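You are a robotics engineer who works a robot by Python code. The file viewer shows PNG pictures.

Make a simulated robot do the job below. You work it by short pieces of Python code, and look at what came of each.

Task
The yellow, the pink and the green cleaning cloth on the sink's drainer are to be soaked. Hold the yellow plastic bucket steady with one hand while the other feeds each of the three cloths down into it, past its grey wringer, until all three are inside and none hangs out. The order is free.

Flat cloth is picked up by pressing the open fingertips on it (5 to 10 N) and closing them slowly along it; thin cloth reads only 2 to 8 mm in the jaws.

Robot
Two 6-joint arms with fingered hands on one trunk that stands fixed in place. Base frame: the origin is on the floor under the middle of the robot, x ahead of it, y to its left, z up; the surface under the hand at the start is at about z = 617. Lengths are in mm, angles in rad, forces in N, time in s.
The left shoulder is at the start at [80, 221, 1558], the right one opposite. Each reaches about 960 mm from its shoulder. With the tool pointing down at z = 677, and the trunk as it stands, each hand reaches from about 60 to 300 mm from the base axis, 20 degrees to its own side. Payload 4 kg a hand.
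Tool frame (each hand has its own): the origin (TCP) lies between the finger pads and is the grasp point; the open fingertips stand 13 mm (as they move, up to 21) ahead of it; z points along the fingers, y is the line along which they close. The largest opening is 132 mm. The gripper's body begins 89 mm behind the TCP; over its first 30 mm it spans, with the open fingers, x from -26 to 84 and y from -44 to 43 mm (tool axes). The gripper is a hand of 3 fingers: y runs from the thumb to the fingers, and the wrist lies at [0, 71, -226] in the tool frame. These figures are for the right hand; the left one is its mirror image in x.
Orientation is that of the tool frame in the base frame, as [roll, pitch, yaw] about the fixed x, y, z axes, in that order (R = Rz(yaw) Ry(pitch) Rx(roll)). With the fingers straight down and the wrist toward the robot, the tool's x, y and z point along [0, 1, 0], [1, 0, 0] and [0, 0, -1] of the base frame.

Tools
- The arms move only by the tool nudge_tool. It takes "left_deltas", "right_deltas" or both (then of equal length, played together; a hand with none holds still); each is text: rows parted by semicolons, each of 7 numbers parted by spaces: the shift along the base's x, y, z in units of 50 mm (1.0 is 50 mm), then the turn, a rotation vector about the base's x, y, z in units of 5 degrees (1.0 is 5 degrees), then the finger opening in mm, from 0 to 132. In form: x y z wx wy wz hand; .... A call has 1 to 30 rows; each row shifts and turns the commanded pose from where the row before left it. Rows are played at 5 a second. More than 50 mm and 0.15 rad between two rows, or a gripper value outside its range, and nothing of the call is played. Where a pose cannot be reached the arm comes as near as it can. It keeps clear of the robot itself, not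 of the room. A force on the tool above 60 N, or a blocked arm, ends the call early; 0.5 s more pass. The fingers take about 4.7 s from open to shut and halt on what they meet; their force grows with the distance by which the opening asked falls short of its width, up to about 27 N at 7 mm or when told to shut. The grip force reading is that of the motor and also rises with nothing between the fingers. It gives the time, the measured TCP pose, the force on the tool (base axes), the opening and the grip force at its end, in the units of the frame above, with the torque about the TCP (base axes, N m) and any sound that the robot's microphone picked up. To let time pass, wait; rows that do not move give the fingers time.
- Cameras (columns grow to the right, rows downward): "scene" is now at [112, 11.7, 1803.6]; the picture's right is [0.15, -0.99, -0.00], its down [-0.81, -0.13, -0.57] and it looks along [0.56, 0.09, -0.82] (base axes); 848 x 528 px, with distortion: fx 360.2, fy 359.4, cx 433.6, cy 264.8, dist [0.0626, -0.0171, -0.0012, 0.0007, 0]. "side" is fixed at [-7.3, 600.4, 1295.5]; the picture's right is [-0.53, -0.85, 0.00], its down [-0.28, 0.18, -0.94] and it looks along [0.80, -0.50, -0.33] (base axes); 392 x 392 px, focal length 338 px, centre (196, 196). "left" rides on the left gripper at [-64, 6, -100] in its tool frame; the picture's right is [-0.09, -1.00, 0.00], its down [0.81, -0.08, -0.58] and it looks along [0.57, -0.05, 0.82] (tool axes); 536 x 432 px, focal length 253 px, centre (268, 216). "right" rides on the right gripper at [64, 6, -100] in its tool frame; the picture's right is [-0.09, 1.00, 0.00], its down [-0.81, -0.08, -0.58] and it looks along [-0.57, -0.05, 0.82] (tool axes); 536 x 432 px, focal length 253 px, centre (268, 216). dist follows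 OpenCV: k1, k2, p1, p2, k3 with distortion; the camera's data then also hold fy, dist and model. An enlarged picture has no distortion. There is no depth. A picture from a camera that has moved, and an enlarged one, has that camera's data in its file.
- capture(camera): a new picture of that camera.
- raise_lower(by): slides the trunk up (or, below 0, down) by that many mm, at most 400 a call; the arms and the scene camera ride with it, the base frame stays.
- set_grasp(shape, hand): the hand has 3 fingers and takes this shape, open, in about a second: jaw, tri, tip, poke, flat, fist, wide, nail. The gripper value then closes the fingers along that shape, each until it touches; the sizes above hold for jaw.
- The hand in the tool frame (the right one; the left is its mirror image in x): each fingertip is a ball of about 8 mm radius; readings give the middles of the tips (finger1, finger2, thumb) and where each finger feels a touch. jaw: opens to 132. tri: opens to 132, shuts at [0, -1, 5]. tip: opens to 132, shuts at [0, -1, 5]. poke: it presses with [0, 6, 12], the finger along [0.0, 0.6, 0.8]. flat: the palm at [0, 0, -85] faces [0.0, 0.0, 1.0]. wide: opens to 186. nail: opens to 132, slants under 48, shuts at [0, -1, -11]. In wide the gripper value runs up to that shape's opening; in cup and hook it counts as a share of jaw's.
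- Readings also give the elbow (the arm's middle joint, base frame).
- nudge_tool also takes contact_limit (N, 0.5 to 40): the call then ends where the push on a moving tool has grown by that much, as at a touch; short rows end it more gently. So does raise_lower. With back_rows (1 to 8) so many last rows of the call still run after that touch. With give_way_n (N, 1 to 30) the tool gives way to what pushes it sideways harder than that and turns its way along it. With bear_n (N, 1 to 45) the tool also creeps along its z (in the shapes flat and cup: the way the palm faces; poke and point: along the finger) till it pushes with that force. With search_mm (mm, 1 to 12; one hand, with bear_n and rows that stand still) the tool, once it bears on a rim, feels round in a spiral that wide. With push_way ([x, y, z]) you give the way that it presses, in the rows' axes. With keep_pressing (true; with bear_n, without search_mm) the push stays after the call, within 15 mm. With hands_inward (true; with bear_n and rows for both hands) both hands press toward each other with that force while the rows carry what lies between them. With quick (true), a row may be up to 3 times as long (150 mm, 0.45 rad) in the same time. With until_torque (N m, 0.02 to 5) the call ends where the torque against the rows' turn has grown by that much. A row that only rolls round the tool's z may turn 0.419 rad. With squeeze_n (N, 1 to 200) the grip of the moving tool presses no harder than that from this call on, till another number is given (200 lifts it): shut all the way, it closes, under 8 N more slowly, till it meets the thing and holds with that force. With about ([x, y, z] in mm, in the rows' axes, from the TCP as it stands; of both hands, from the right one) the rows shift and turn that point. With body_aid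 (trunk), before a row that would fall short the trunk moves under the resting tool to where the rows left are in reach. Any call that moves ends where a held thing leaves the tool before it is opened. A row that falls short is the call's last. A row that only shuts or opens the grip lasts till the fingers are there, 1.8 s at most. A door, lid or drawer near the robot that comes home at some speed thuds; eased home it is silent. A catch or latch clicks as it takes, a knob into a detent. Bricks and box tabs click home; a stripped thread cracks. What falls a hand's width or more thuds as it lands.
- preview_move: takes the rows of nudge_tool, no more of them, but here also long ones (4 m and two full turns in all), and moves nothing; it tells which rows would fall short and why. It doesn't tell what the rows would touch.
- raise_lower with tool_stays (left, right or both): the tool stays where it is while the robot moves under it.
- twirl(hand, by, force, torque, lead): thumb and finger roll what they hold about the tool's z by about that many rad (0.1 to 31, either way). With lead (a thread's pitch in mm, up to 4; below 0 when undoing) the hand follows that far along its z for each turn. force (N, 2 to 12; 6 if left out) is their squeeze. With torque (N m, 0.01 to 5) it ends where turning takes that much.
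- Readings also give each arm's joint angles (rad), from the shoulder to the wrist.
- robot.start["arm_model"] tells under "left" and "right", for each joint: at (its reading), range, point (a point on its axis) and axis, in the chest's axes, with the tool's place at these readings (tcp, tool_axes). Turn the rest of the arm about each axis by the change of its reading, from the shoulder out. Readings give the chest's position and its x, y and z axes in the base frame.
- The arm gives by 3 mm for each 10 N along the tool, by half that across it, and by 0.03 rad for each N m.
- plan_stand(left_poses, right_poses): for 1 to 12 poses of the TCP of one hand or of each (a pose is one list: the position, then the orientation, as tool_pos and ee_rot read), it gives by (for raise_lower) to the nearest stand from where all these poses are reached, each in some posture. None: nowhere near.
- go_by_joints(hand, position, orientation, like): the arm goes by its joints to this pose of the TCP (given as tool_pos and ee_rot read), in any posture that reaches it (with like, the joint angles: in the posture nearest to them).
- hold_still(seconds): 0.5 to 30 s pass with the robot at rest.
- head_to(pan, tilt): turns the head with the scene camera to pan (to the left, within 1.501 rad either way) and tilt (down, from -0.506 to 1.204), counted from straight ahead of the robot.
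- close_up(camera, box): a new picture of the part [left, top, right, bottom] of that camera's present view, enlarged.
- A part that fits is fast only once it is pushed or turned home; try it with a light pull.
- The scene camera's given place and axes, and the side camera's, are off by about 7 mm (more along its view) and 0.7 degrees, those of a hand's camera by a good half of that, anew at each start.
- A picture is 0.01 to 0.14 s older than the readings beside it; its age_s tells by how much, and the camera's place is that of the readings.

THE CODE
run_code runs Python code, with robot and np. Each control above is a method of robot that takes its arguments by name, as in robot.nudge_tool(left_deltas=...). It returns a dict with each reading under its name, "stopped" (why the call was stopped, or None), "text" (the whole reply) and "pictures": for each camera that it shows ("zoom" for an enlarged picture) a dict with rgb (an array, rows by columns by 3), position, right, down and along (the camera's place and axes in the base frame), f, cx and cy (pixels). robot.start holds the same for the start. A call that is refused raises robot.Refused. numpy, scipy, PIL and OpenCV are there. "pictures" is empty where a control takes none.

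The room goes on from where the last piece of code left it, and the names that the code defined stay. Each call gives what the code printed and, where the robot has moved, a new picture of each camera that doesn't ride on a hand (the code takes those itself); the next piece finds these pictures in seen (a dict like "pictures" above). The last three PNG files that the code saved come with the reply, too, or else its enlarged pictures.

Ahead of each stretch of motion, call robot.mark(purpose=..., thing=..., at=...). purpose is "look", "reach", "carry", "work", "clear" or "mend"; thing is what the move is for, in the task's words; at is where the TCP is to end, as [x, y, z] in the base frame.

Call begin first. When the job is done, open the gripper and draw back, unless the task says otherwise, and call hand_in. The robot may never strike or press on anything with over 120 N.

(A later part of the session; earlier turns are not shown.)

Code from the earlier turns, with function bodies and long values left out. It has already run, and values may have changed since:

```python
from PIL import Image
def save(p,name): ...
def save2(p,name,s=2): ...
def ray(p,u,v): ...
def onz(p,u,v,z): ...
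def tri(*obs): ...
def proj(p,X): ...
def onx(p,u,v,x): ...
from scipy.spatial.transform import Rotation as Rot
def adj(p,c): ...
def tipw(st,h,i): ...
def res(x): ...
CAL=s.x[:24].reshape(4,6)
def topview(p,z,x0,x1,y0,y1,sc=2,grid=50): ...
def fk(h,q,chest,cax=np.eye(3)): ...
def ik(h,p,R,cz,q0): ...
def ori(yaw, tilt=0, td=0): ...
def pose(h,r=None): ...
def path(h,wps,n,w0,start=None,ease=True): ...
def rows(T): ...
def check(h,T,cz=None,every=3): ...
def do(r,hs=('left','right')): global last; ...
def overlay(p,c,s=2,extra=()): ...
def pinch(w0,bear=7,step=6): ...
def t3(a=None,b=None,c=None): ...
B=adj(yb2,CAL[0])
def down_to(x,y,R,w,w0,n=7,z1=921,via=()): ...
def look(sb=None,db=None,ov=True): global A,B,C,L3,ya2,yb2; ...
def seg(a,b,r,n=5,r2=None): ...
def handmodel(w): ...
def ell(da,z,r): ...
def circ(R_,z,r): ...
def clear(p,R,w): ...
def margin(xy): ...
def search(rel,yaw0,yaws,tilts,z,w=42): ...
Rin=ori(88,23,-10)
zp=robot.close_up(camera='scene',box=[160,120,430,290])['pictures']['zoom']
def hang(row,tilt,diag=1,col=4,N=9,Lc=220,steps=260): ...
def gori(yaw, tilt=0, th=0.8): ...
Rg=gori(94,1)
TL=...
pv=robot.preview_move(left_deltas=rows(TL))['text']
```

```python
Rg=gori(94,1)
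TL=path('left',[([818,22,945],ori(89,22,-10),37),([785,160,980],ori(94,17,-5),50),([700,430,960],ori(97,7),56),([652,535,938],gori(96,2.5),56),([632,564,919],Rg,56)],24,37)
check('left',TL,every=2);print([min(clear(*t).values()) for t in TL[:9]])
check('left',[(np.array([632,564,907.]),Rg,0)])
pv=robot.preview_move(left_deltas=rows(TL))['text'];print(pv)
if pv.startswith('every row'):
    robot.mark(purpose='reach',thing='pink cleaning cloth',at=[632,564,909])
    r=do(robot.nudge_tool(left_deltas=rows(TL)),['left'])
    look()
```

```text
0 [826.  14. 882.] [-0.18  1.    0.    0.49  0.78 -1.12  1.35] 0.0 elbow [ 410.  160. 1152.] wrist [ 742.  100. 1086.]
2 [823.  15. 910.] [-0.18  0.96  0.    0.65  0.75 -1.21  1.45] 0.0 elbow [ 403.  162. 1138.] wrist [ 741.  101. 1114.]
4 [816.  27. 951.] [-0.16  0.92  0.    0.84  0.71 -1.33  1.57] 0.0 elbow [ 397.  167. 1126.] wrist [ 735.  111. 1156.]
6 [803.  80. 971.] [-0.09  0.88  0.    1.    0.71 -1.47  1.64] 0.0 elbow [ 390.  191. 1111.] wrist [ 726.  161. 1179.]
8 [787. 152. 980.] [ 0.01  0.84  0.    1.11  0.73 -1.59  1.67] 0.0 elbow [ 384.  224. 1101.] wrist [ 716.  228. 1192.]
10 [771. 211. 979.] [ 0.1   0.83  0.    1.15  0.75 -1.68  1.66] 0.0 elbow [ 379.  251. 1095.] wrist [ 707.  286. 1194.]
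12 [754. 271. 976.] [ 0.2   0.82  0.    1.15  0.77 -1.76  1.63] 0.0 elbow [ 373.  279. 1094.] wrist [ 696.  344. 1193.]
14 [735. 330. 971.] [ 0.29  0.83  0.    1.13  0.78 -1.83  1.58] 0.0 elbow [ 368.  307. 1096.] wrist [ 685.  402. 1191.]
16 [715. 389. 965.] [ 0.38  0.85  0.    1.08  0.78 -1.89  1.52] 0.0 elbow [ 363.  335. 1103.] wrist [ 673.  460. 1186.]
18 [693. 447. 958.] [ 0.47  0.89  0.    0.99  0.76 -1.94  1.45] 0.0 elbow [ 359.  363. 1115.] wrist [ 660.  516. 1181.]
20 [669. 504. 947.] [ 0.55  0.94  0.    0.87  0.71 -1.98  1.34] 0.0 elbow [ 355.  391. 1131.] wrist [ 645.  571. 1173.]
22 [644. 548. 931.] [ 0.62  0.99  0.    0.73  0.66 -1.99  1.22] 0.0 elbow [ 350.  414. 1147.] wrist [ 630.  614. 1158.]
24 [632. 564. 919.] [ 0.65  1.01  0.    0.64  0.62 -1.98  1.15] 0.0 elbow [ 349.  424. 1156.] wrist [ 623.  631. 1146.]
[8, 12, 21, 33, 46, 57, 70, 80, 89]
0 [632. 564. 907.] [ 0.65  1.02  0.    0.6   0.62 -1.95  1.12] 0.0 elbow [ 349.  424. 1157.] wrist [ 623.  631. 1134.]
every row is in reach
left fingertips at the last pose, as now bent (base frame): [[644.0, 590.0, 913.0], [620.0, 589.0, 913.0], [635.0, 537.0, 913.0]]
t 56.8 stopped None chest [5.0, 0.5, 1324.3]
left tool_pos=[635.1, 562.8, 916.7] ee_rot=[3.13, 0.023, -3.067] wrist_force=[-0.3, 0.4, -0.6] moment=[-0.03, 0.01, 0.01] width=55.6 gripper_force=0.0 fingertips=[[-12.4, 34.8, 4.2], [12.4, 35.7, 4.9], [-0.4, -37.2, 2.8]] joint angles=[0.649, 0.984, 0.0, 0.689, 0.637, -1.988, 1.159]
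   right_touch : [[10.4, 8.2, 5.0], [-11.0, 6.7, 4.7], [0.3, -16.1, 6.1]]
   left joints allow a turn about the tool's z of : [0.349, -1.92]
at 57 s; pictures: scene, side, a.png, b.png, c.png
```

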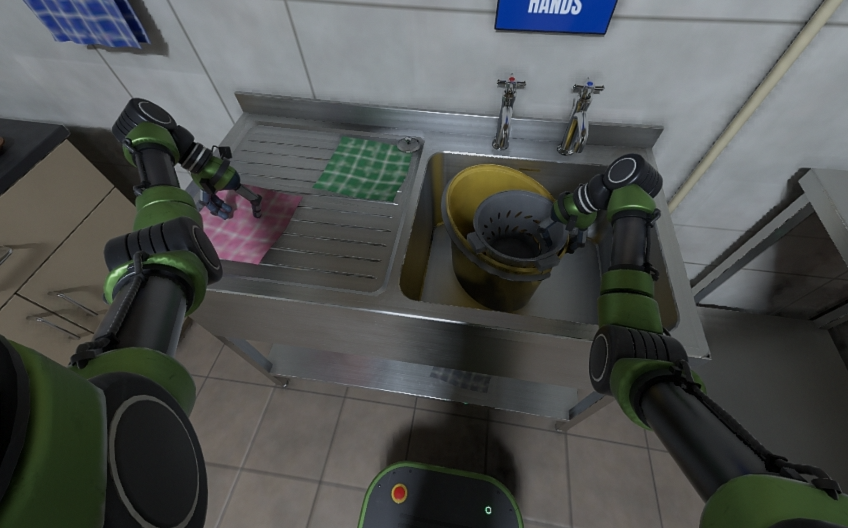

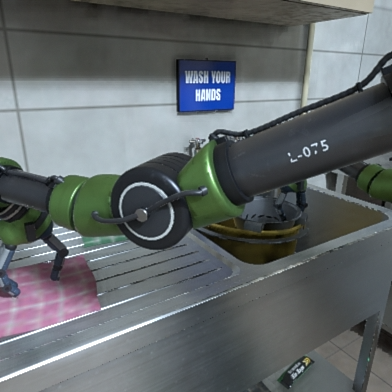

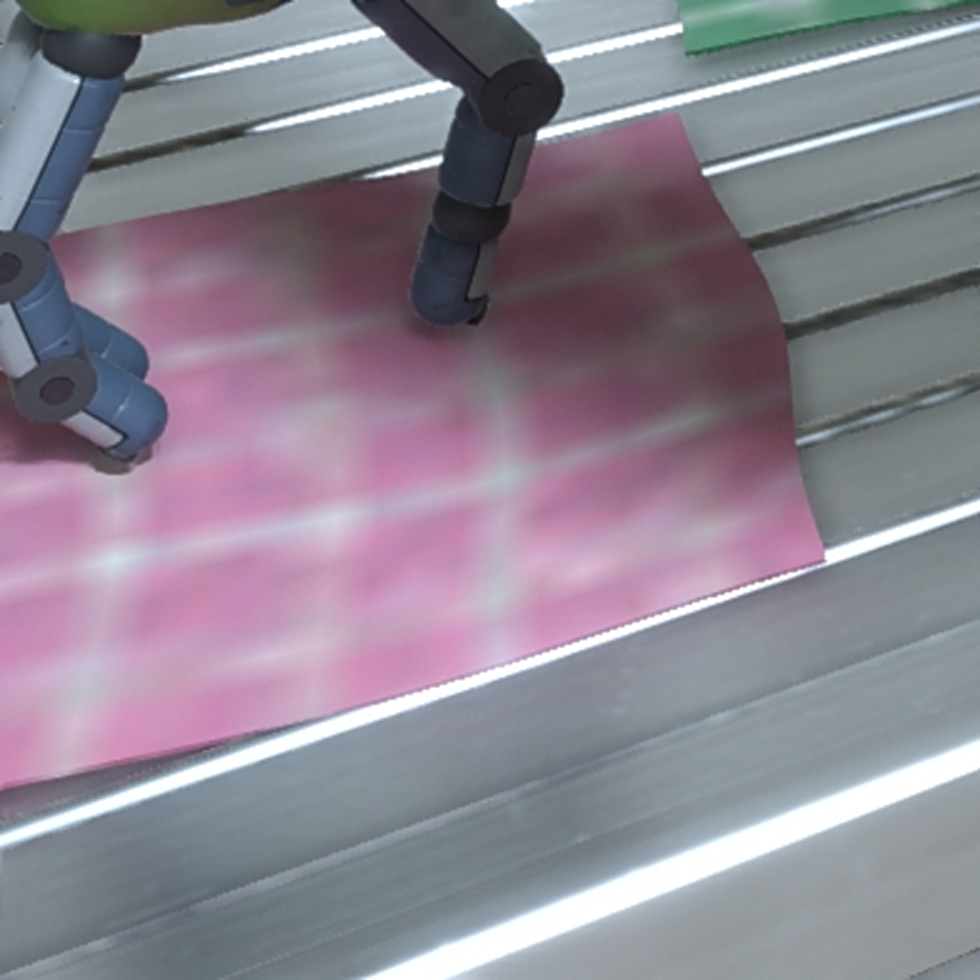

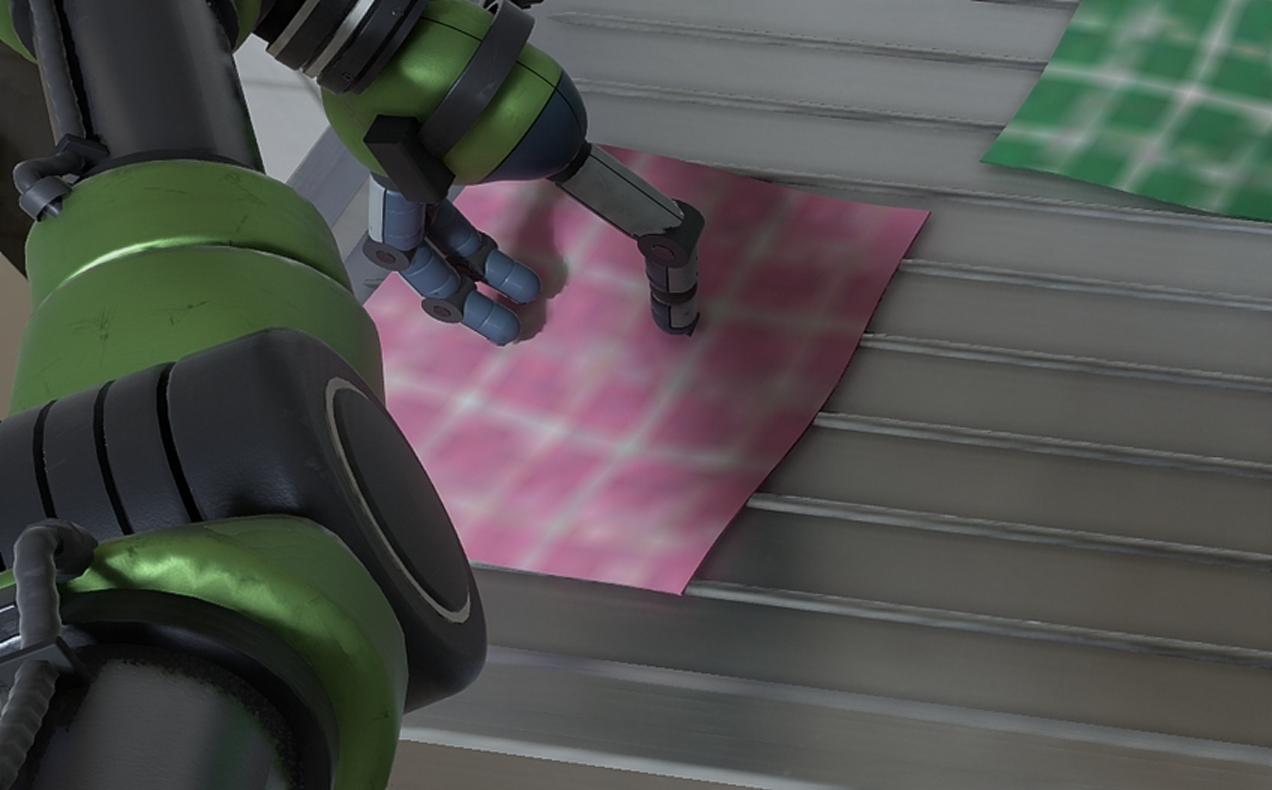

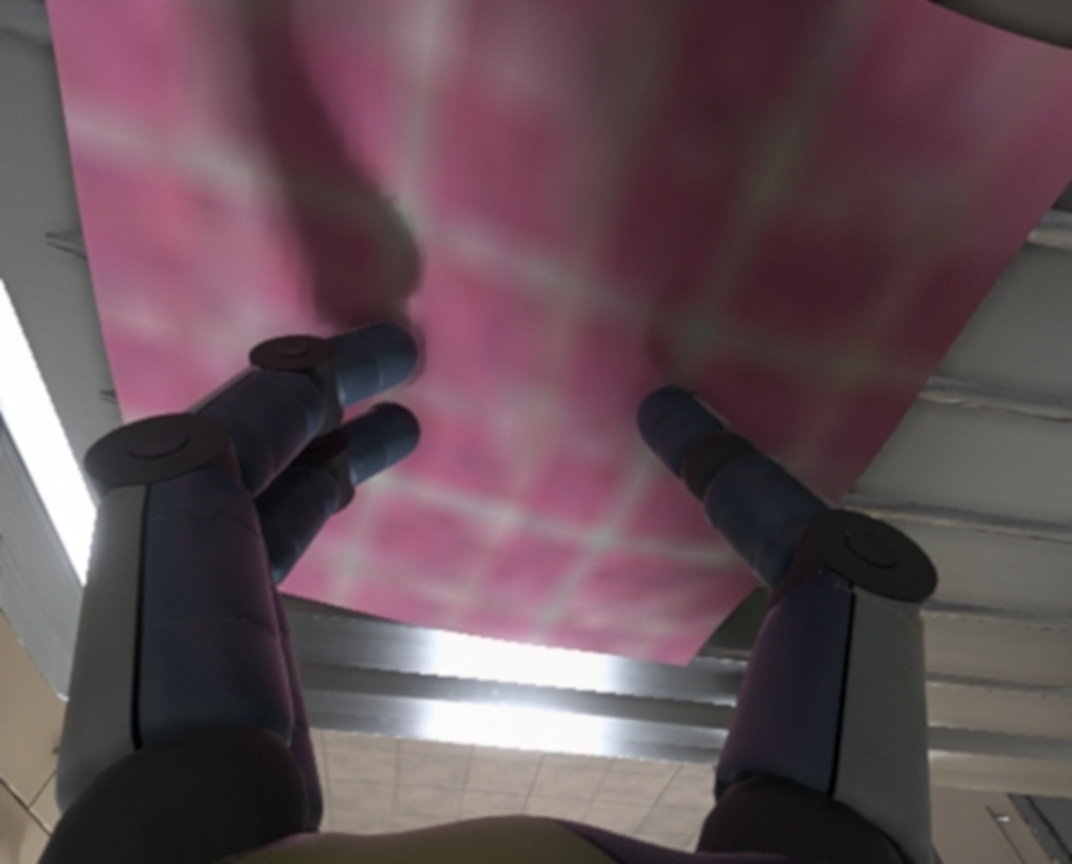

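```python
Rg=gori(91,0.5,1.3)
TL=path('left',[([633,564,909.5],Rg,56)],3,56,ease=False);check('left',TL,every=1)
pv=robot.preview_move(left_deltas=rows(TL))['text'];print(pv)
if pv.startswith('every row'):
    robot.mark(purpose='reach',thing='pink cleaning cloth: pinch it up',at=[633,564,908])
    r=do(robot.nudge_tool(left_deltas=rows(TL)),['left'])
    r=do(robot.nudge_tool(left_deltas='; '.join('0 0 0 0 0 0 %d'%w for w in [56]*3+[0]*3),bear_n=8),['left'])
    look()
```

```text
0 [635. 563. 917.] [ 0.64  1.02  0.    0.62  0.63 -1.96  1.14] 0.0 elbow [ 350.  424. 1157.] wrist [ 625.  630. 1143.]
1 [634. 563. 914.] [ 0.64  1.03  0.    0.6   0.61 -1.96  1.12] 0.0 elbow [ 352.  424. 1160.] wrist [ 627.  630. 1141.]
2 [634. 564. 912.] [ 0.64  1.04  0.    0.57  0.6  -1.96  1.09] 0.0 elbow [ 353.  424. 1163.] wrist [ 628.  630. 1139.]
3 [633. 564. 910.] [ 0.64  1.05  0.    0.55  0.59 -1.96  1.07] 0.0 elbow [ 355.  425. 1167.] wrist [ 630.  630. 1137.]
every row is in reach
left fingertips at the last pose, as now bent (base frame): [[643.0, 600.0, 907.0], [619.0, 601.0, 906.0], [632.0, 528.0, 906.0]]
t 57.9 stopped None chest [4.9, 0.5, 1324.3]
left tool_pos=[630.9, 564.5, 910.7] ee_rot=[3.114, 0.009, -3.127] wrist_force=[0.0, 0.2, 0.7] moment=[-0.02, -0.03, -0.04] width=55.5 gripper_force=0.1 fingertips=[[-12.4, 34.8, 4.2], [12.4, 35.7, 4.9], [-0.4, -37.2, 2.8]] joint angles=[0.644, 1.0, 0.0, 0.644, 0.593, -1.997, 1.093]
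   right_touch : [[10.6, 8.1, 4.6], [-10.5, 6.8, 5.5], [0.2, -16.7, 6.3]]
   left joints allow a turn about the tool's z of : [0.175, -1.92]
t 63.4 stopped None chest [3.9, 2.9, 1325.4]
left tool_pos=[630.5, 565.7, 907.9] ee_rot=[3.114, 0.009, -3.125] wrist_force=[-0.6, 0.3, 8.7] moment=[-0.01, 0.05, 0.0] width=0.3 gripper_force=26.6 fingertips=[[-12.3, -3.8, 3.1], [12.2, 0.2, 3.3], [0.0, -0.3, 0.6]] joint angles=[0.644, 1.011, 0.0, 0.613, 0.588, -1.979, 1.079]
   left_mean force : [-0.02, -0.54, 6.97]
   right_mean force : [0.58, 0.75, 0.01]
   right_touch : [[10.2, 8.2, 4.5], [-10.6, 6.2, 4.8], [0.2, -15.6, 6.1]]
   left joints allow a turn about the tool's z of : [0.175, -1.92]
at 63 s; pictures: scene, side, a.png, b.png, c.png
```

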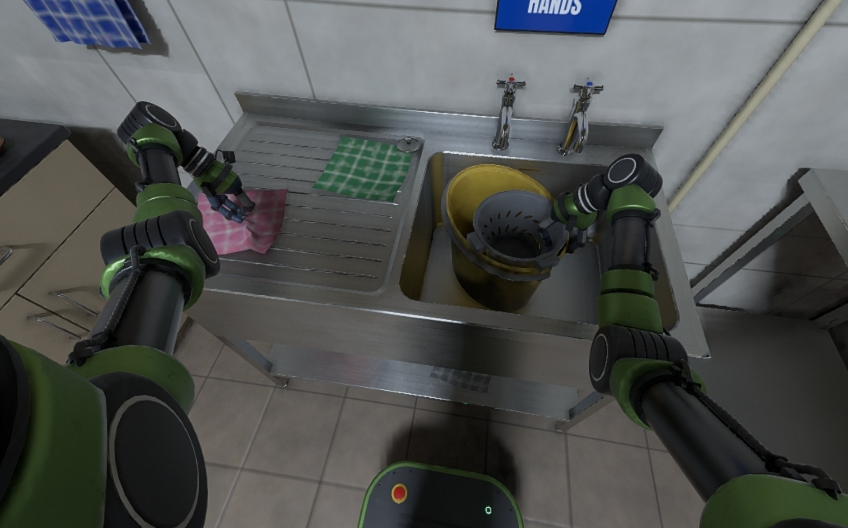

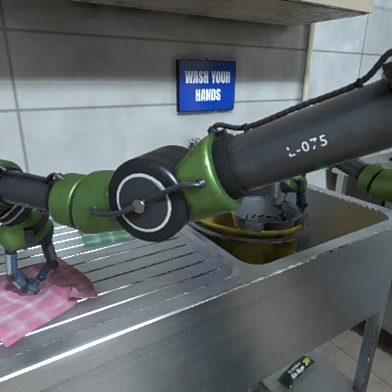

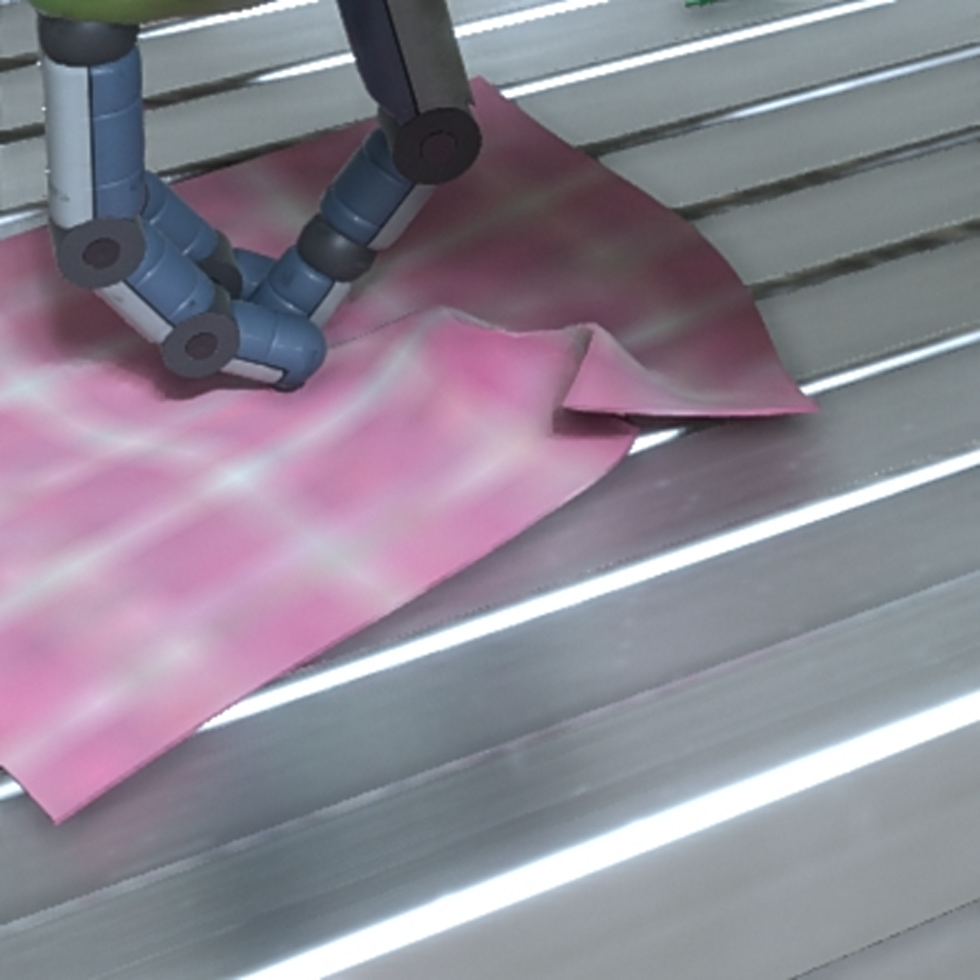

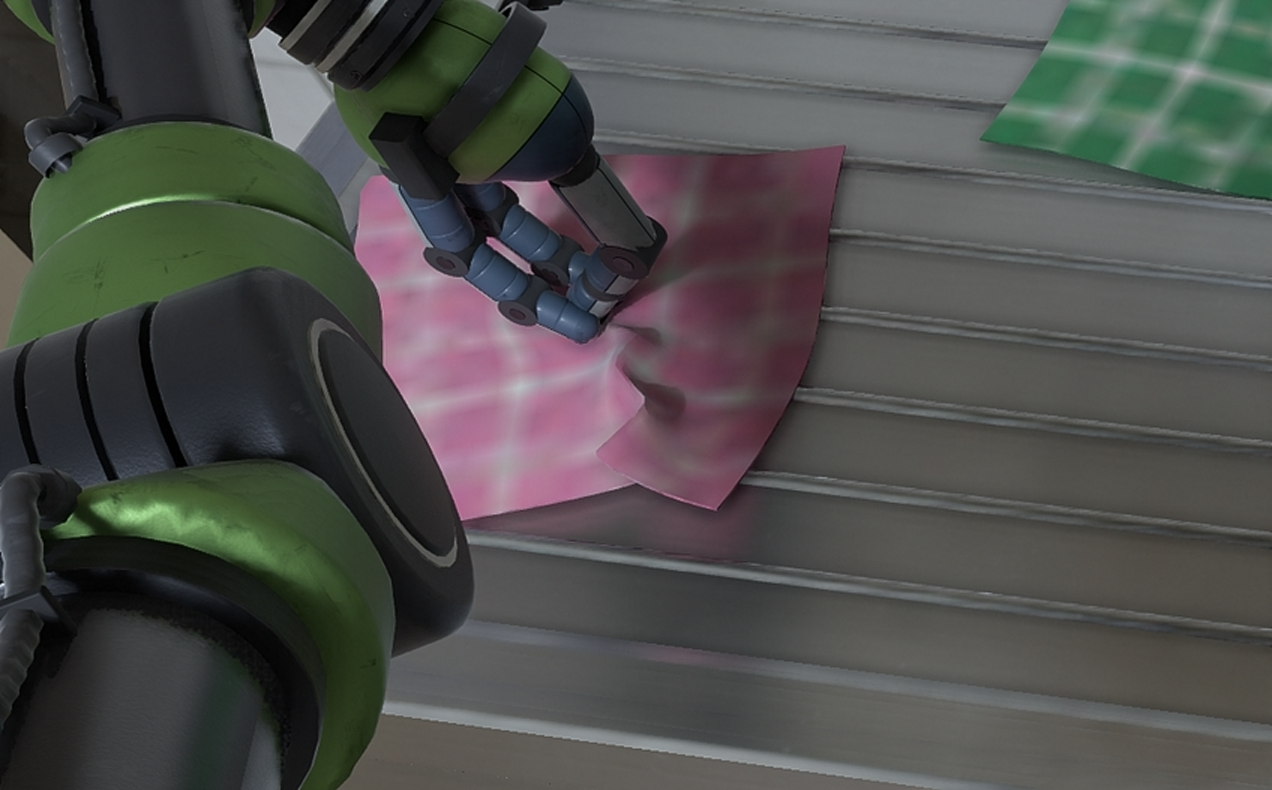

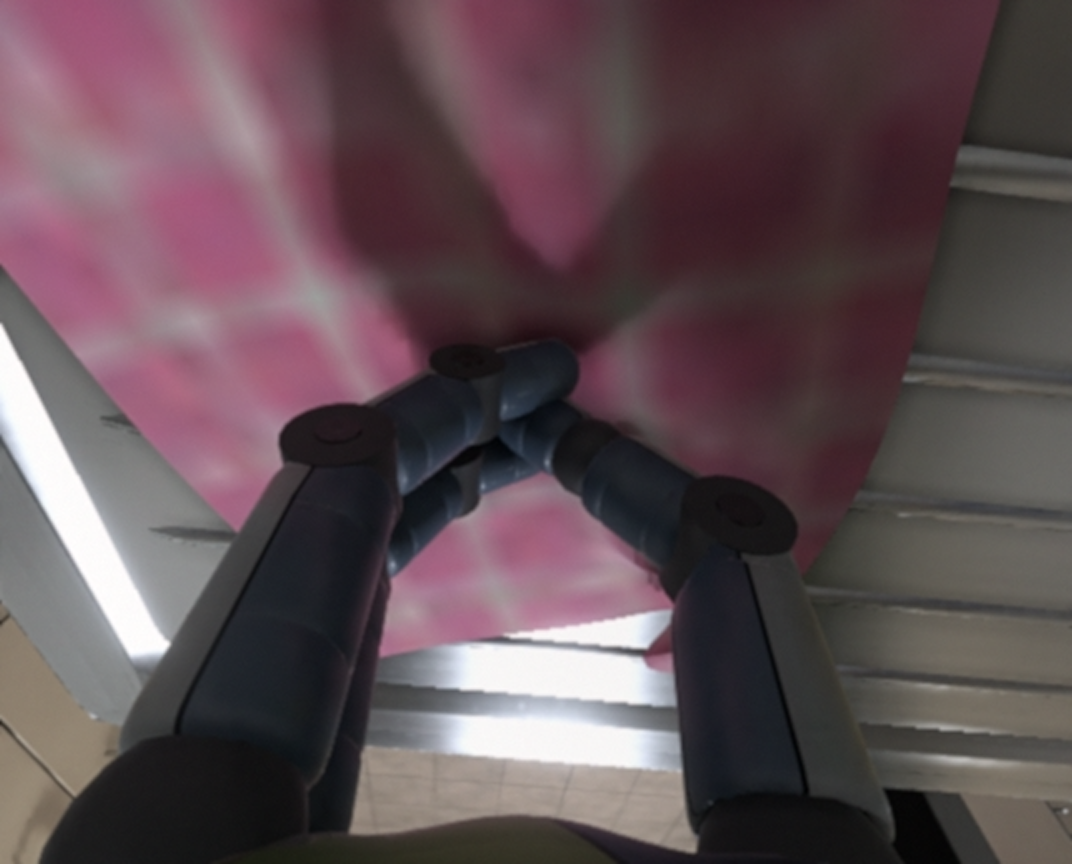

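```python
TL=path('left',[([631,560,938],gori(104,1,0),0)],5,0);check('left',TL,every=1)
pv=robot.preview_move(left_deltas=rows(TL))['text'];print(pv)
if pv.startswith('every row'):
    robot.mark(purpose='mend',thing='pink cleaning cloth: lift to check the pinch',at=[631,560,938])
    r=do(robot.nudge_tool(left_deltas=rows(TL)),['left'])
    look(sb=[180,165,320,275],db=[0,235,125,360])
```

```text
0 [630. 566. 908.] [ 0.64  1.04  0.    0.56  0.58 -1.96  1.07] 0.0 elbow [ 353.  425. 1164.] wrist [ 627.  630. 1135.]
1 [631. 565. 912.] [ 0.64  1.02  0.    0.6   0.6  -1.97  1.11] 0.0 elbow [ 351.  424. 1159.] wrist [ 625.  630. 1139.]
2 [631. 564. 919.] [ 0.65  1.    0.    0.67  0.63 -1.97  1.18] 0.0 elbow [ 347.  422. 1151.] wrist [ 621.  630. 1146.]
3 [631. 562. 927.] [ 0.65  0.98  0.    0.73  0.66 -1.97  1.26] 0.0 elbow [ 343.  421. 1144.] wrist [ 617.  629. 1153.]
4 [631. 561. 934.] [ 0.65  0.96  0.    0.79  0.69 -1.97  1.33] 0.0 elbow [ 340.  419. 1137.] wrist [ 612.  628. 1160.]
5 [631. 560. 938.] [ 0.65  0.95  0.    0.82  0.7  -1.97  1.37] 0.0 elbow [ 338.  419. 1135.] wrist [ 610.  628. 1164.]
every row is in reach
left fingertips at the last pose, as now bent (base frame): [[644.0, 559.0, 930.0], [620.0, 557.0, 930.0], [631.0, 560.0, 932.0]]
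t 64.9 stopped None chest [5.0, 0.3, 1322.9]
left tool_pos=[632.6, 560.8, 933.8] ee_rot=[-3.139, 0.014, -2.898] wrist_force=[0.9, 0.4, 0.4] moment=[0.02, 0.01, -0.01] width=0.3 gripper_force=26.9 fingertips=[[-12.6, -1.7, 2.0], [12.3, 1.7, 3.0], [0.0, -0.7, 0.9]] joint angles=[0.656, 0.929, 0.0, 0.841, 0.705, -1.974, 1.372]
   right_touch : [[9.9, 8.5, 5.0], [-11.4, 7.1, 4.7], [0.4, -16.2, 6.2]]
   left joints allow a turn about the tool's z of : [0.0, -1.745]
at 65 s; pictures: scene, side, a.png, b.png, c.png
```

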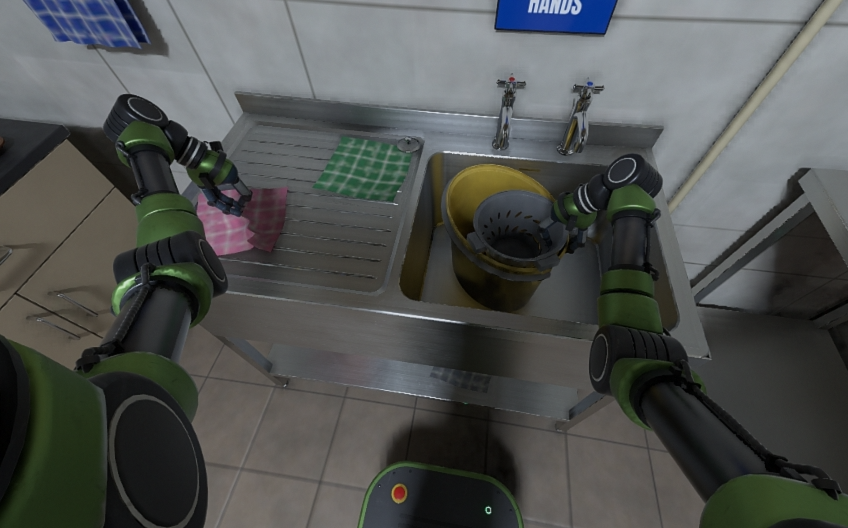

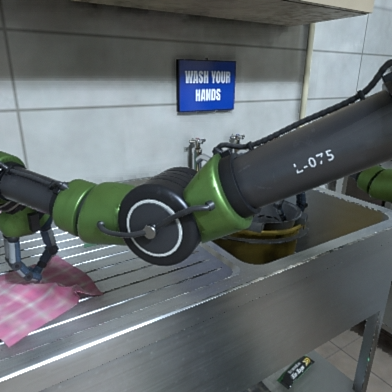

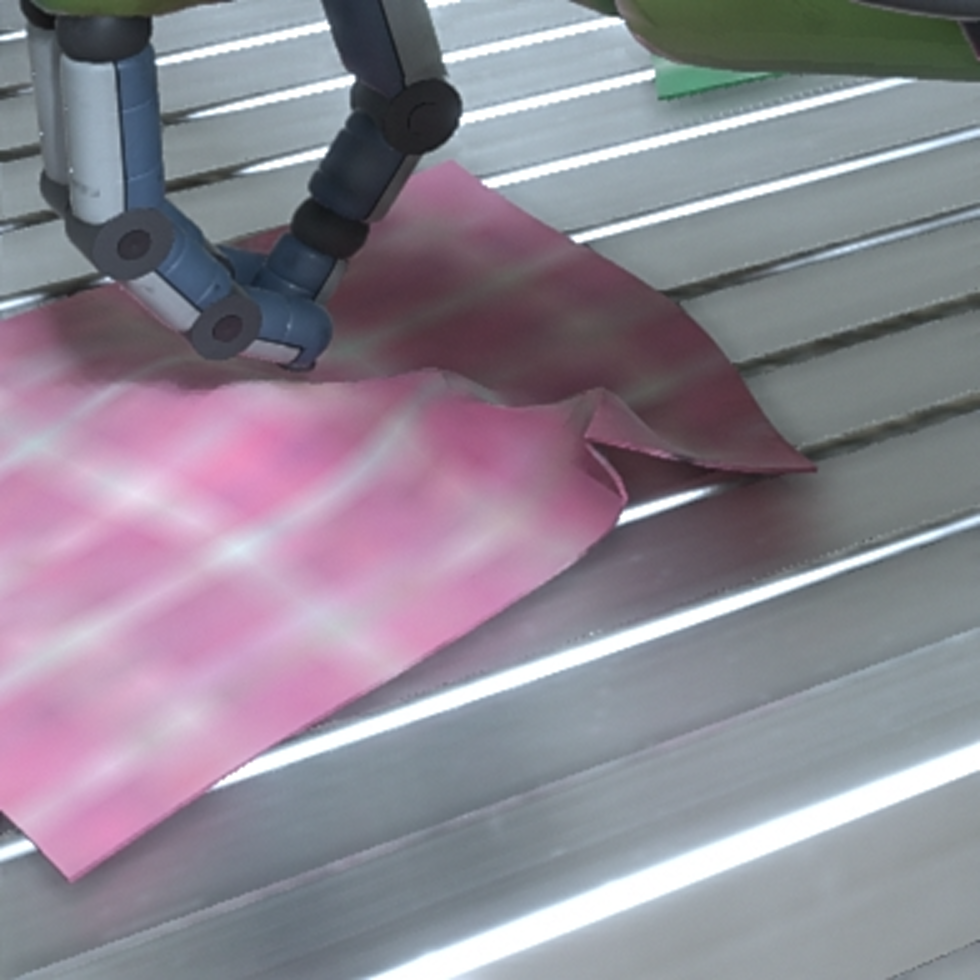

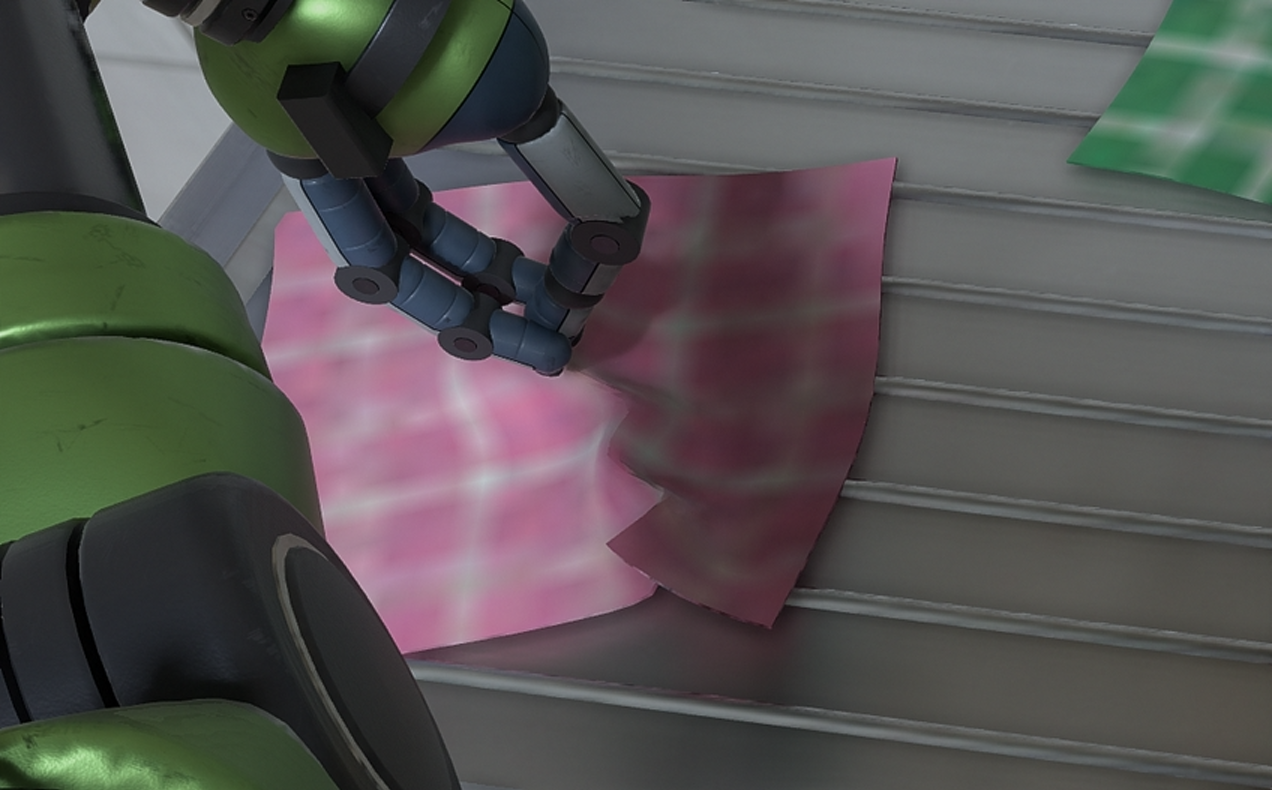

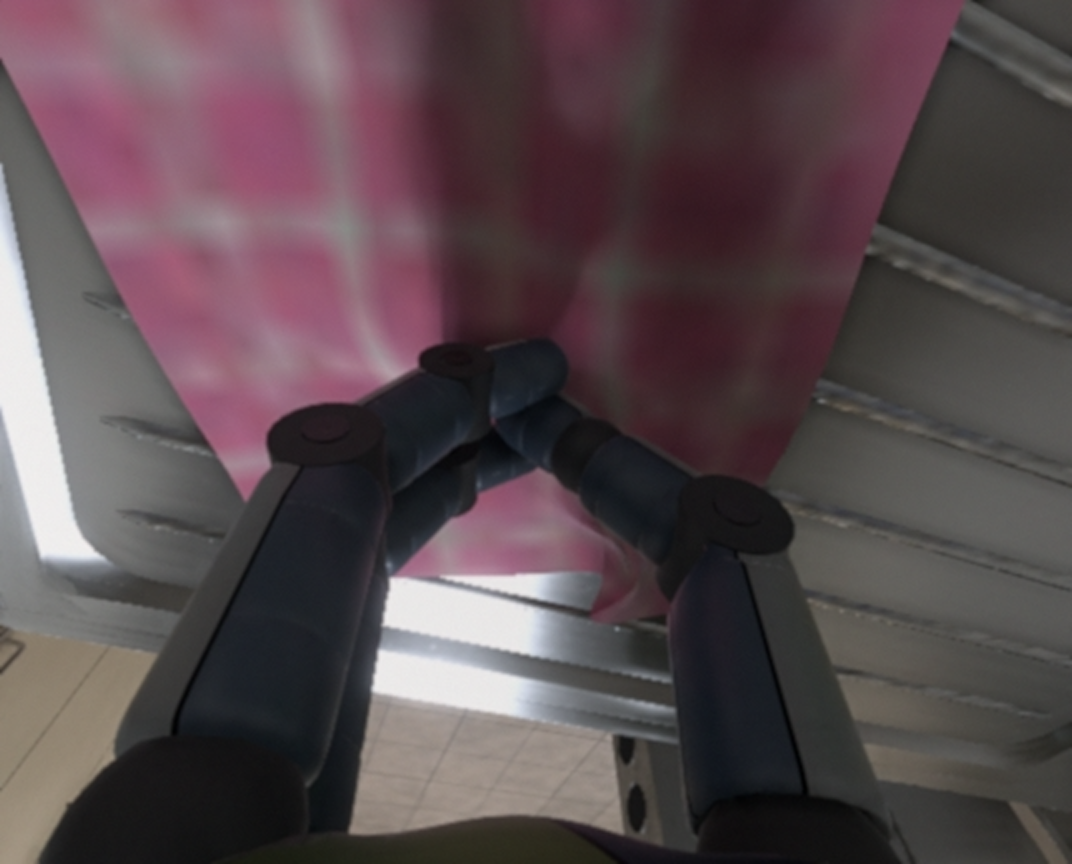

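```python
print('peak1',t3((440,370),(630,412)));print('saddle',t3((510,407),(611,452)));print('peak2',t3((600,390),(665,492)),t3((600,390),(665,492),(637,552)))
print('end',t3((586,437),(607,545),(590,617)));print('corner',t3((816,468),(771,629)),t3((451,160),(895,157)));print('ridge left',t3((330,382),(570,368)))
Image.fromarray(topview(B,905,480,780,440,740,3,grid=20)).save('a.png')
for yaw in (90,100,110,120,130,140,150):
    q,e,P=ik('left',np.array([590,553,912.]),gori(yaw,0,1),1325,[.6,.8,0,1,.6,-1.9,1.5]);print(yaw,q.round(2),round(e,1),P[3].round())
```

```text
peak1 (array([607.8, 530.7, 917.4]), [0.4, 0.4])
saddle (array([583. , 521.6, 921.8]), [3.9, 3.9])
peak2 (array([573.5, 500.7, 921.7]), [0.5, 0.5]) (array([579. , 502.3, 916.4]), [3.0, 3.1, 2.3])
end (array([551.1, 509. , 923.2]), [1.0, 1.0, 0.6])
corner (array([540.4, 459.2, 902.9]), [0.8, 0.8]) (array([752.4, 502.8, 897.8]), [0.1, 0.1])
ridge left (array([619.8, 555.5, 918.1]), [2.2, 2.2])
90 [ 0.66  1.07  0.    0.48  0.58 -2.01  1.06] 27.7 [ 352.  433. 1174.]
100 [ 0.67  0.83  0.    0.95  0.68 -2.01  1.34] 16.6 [ 316.  408. 1097.]
110 [ 0.68  0.77  0.    1.08  0.71 -2.    1.49] 0.0 [ 304.  402. 1081.]
120 [ 0.69  0.74  0.    1.15  0.72 -1.91  1.65] 0.0 [ 296.  397. 1070.]
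130 [ 0.69  0.7   0.    1.21  0.71 -1.83  1.8 ] 0.0 [ 288.  392. 1060.]
140 [ 0.69  0.67  0.    1.27  0.68 -1.74  1.95] 0.0 [ 281.  385. 1051.]
150 [ 0.68  0.63  0.    1.33  0.63 -1.66  2.1 ] 0.0 [ 275.  379. 1042.]
at 65 s; pictures: a.png
```

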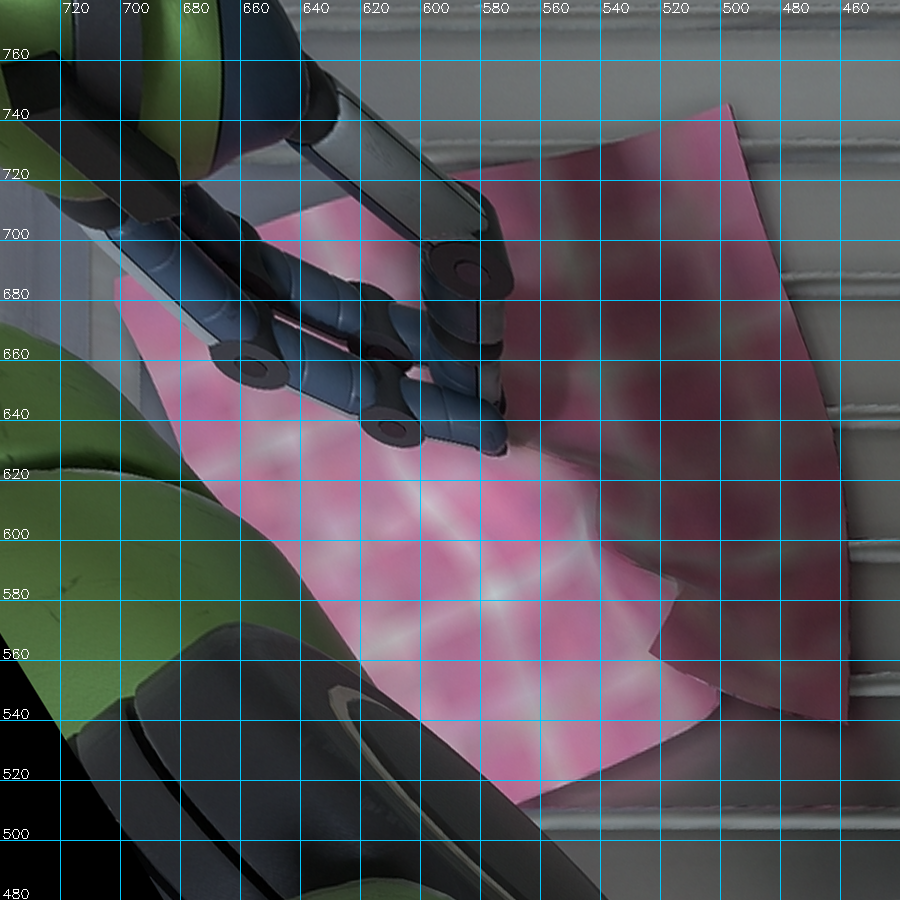

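```python
Rg=gori(128,0,1.0)
TL=path('left',[([618,547,950],gori(114,0,.5),30),([598,529,945],gori(126,0,1),60),([594,525,911],Rg,62)],16,0);check('left',TL,every=2)
pv=robot.preview_move(left_deltas=rows(TL))['text'];print(pv,[round(t[2]) for t in TL])
if pv.startswith('every row'):
    robot.mark(purpose='mend',thing='pink cleaning cloth: grip anew across its pleat',at=[594,525,910])
    TL=[(p,R,min(62,6*i)) for i,(p,R,w) in enumerate(TL)]
    r=do(robot.nudge_tool(left_deltas=rows(TL)),['left'])
    look(sb=[180,165,320,275],db=[0,235,125,360])
```

```text
0 [633. 561. 934.] [ 0.65  0.96  0.    0.79  0.7  -1.96  1.36] 0.0 elbow [ 340.  420. 1136.] wrist [ 612.  629. 1159.]
2 [630. 559. 938.] [ 0.65  0.94  0.    0.84  0.71 -1.97  1.4 ] 0.0 elbow [ 337.  418. 1130.] wrist [ 609.  626. 1164.]
4 [625. 553. 946.] [ 0.65  0.9   0.    0.94  0.72 -1.98  1.51] 0.0 elbow [ 331.  413. 1117.] wrist [ 601.  619. 1172.]
6 [618. 547. 950.] [ 0.65  0.85  0.    1.05  0.74 -1.97  1.61] 0.0 elbow [ 323.  406. 1102.] wrist [ 590.  610. 1176.]
8 [610. 540. 949.] [ 0.65  0.8   0.    1.15  0.74 -1.95  1.71] 0.0 elbow [ 314.  399. 1085.] wrist [ 578.  600. 1176.]
10 [602. 533. 947.] [ 0.65  0.75  0.    1.24  0.74 -1.93  1.8 ] 0.0 elbow [ 304.  390. 1070.] wrist [ 565.  589. 1174.]
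12 [597. 528. 943.] [ 0.65  0.71  0.    1.29  0.73 -1.91  1.85] 0.0 elbow [ 297.  385. 1061.] wrist [ 557.  582. 1170.]
14 [595. 526. 922.] [ 0.65  0.68  0.    1.29  0.72 -1.87  1.84] 0.0 elbow [ 290.  379. 1052.] wrist [ 554.  578. 1149.]
16 [594. 525. 911.] [ 0.65  0.67  0.    1.28  0.71 -1.85  1.82] 0.0 elbow [ 288.  377. 1049.] wrist [ 553.  578. 1138.]
every row is in reach
left fingertips at the last pose, as now bent (base frame): [[602.0, 531.0, 906.0], [581.0, 519.0, 906.0], [593.0, 523.0, 909.0]] [0, 2, 5, 10, 17, 23, 30, 36, 43, 50, 55, 59, 61, 61, 62, 62, 62]
t 69.8 stopped None chest [4.5, -0.1, 1322.9]
left tool_pos=[592.9, 523.6, 910.3] ee_rot=[3.124, -0.002, -2.481] wrist_force=[0.0, -0.9, 2.7] moment=[-0.11, -0.04, -0.03] width=61.4 gripper_force=0.1 fingertips=[[-11.7, 38.1, 5.8], [12.3, 39.4, 4.7], [0.0, -39.8, 3.7]] joint angles=[0.646, 0.648, 0.0, 1.3, 0.717, -1.854, 1.826]
   right_touch : [[9.2, 8.6, 4.9], [-11.1, 6.8, 4.3], [-0.6, -15.5, 6.3]]
   left joints allow a turn about the tool's z of : [0.175, -1.222]
at 70 s; pictures: scene, side, a.png, b.png, c.png
```

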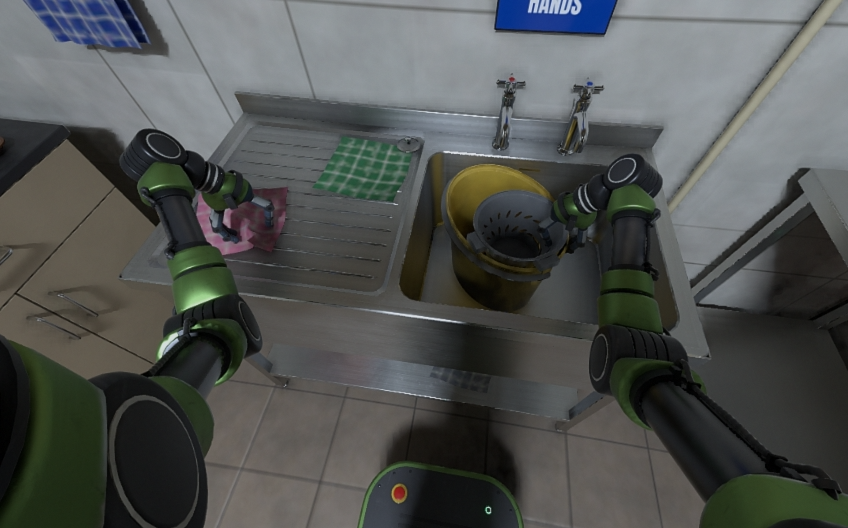

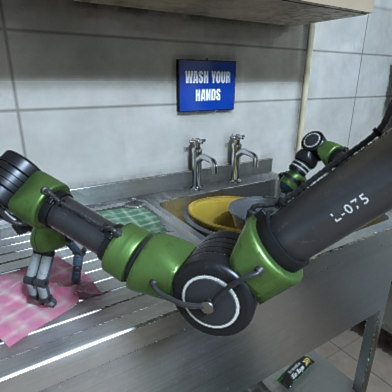

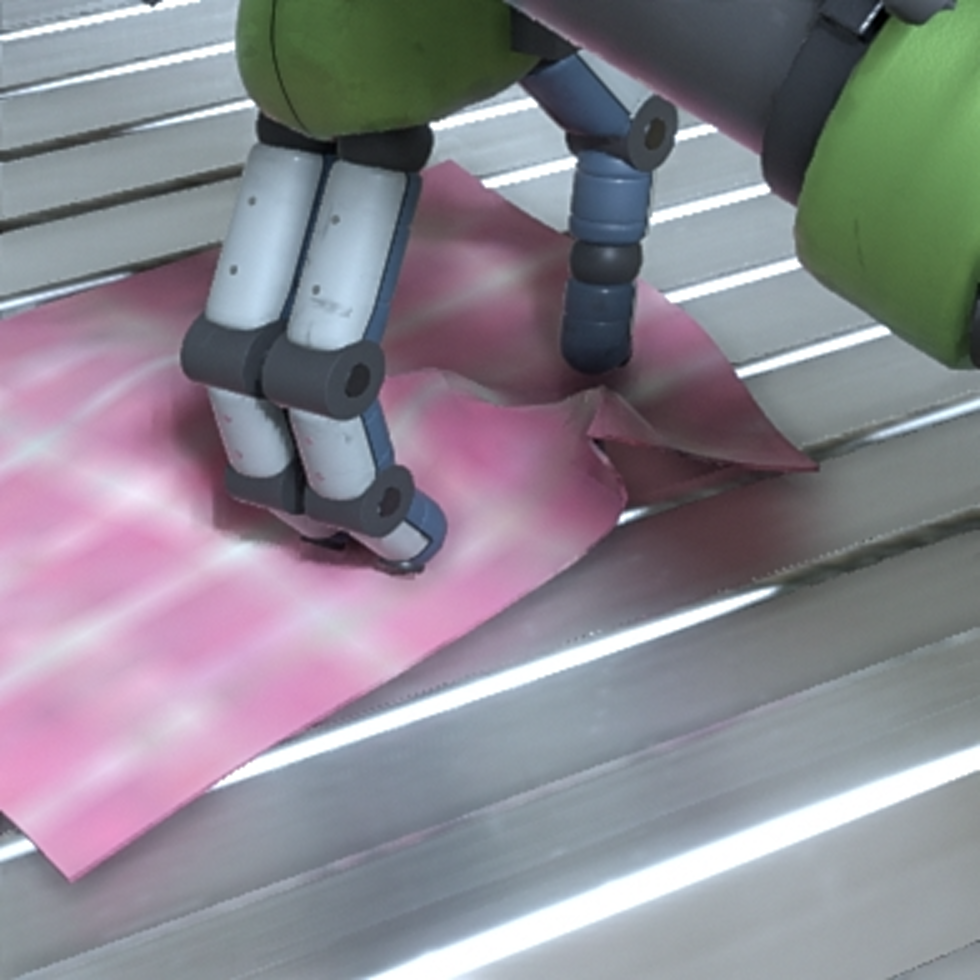

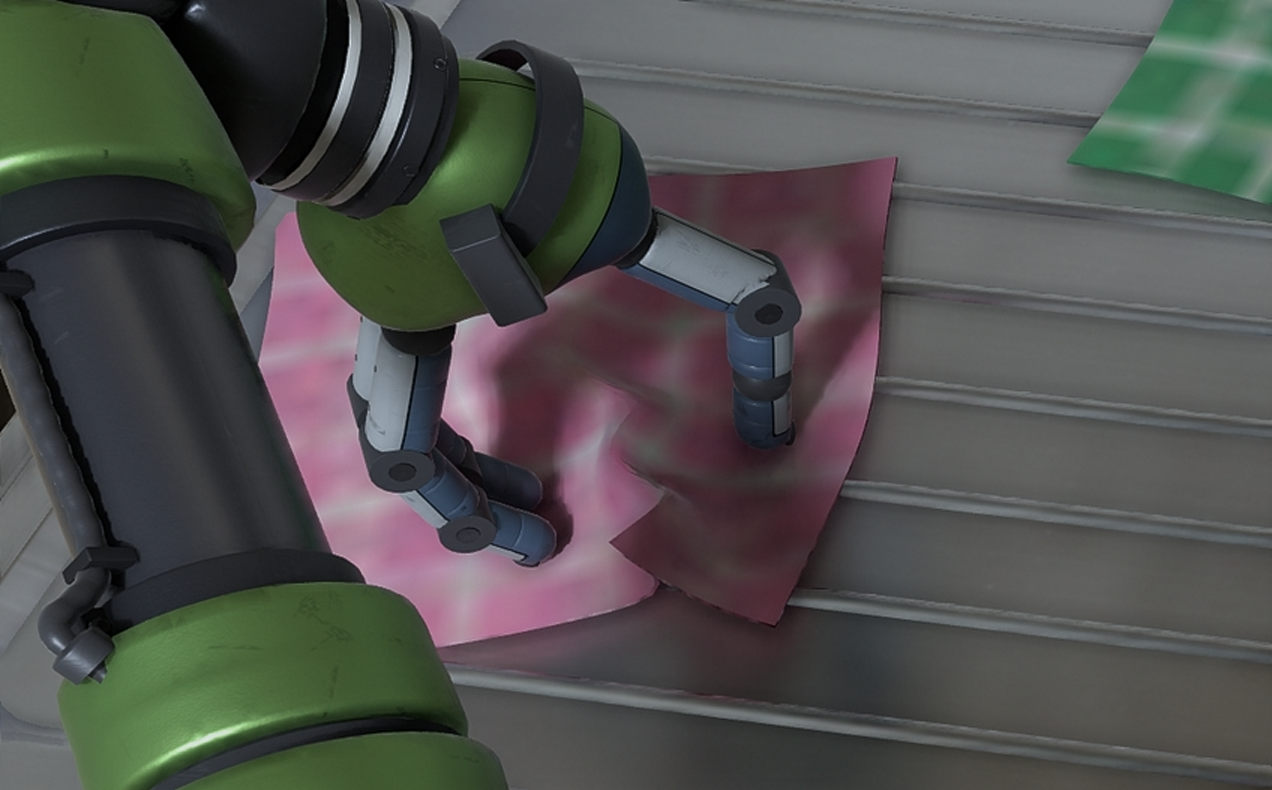

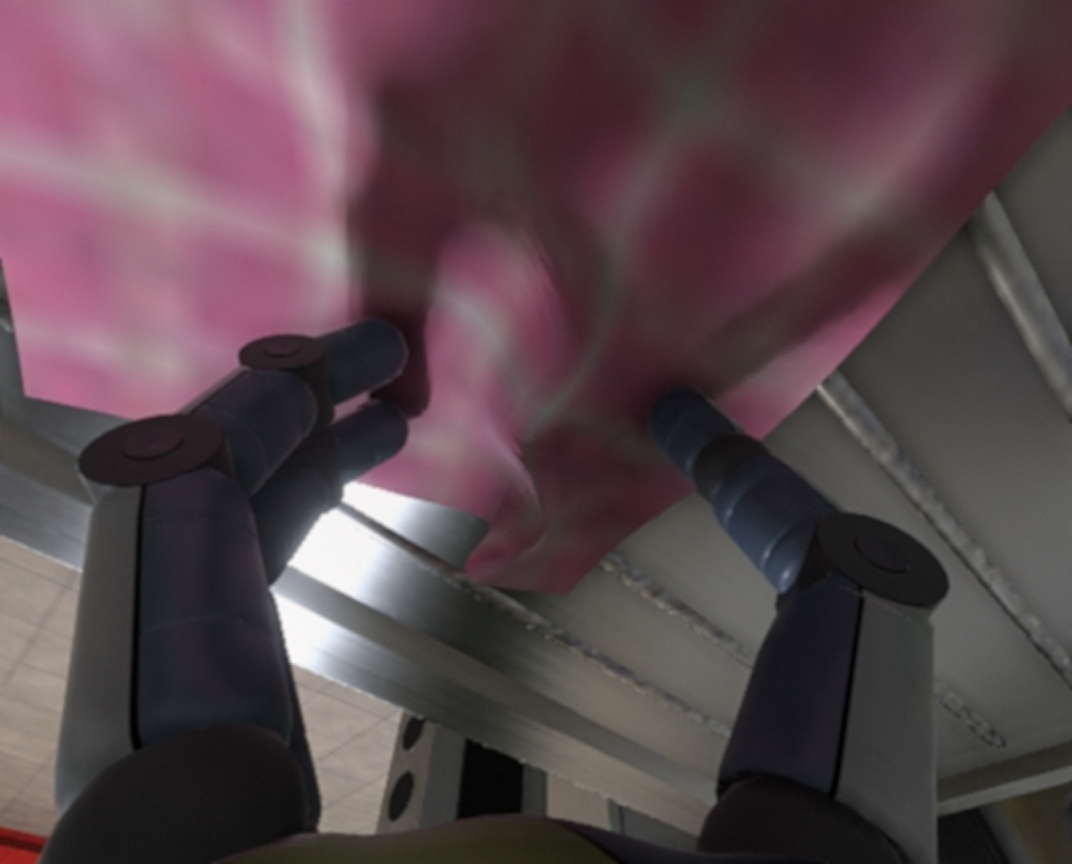

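```python
robot.mark(purpose='reach',thing='pink cleaning cloth: pinch it up',at=[593,524,909])
r=do(robot.nudge_tool(left_deltas='0 0 0 0 0 0 62; 0 0 0 0 0 0 16; 0 0 0 0 0 0 16',bear_n=5),['left'])
look(sb=[180,165,320,275],db=[0,235,125,360])
```

```text
t 72.6 stopped None chest [3.8, 0.9, 1325.0]
left tool_pos=[594.7, 522.6, 908.1] ee_rot=[3.124, 0.0, -2.481] wrist_force=[-0.3, 0.5, 5.4] moment=[-0.04, -0.01, 0.02] width=10.7 gripper_force=0.5 fingertips=[[-12.1, 10.6, 3.7], [12.0, 11.0, 4.2], [0.2, -10.9, 3.1]] joint angles=[0.646, 0.648, 0.0, 1.297, 0.714, -1.848, 1.822]
   left_mean force : [-0.26, -0.02, 3.51]
   right_mean force : [-0.06, 0.16, 0.23]
   right_touch : [[10.2, 8.3, 5.4], [-10.9, 7.4, 4.3], [-0.4, -15.2, 5.8]]
   left joints allow a turn about the tool's z of : [0.349, -1.222]
at 73 s; pictures: scene, side, a.png, b.png, c.png
```

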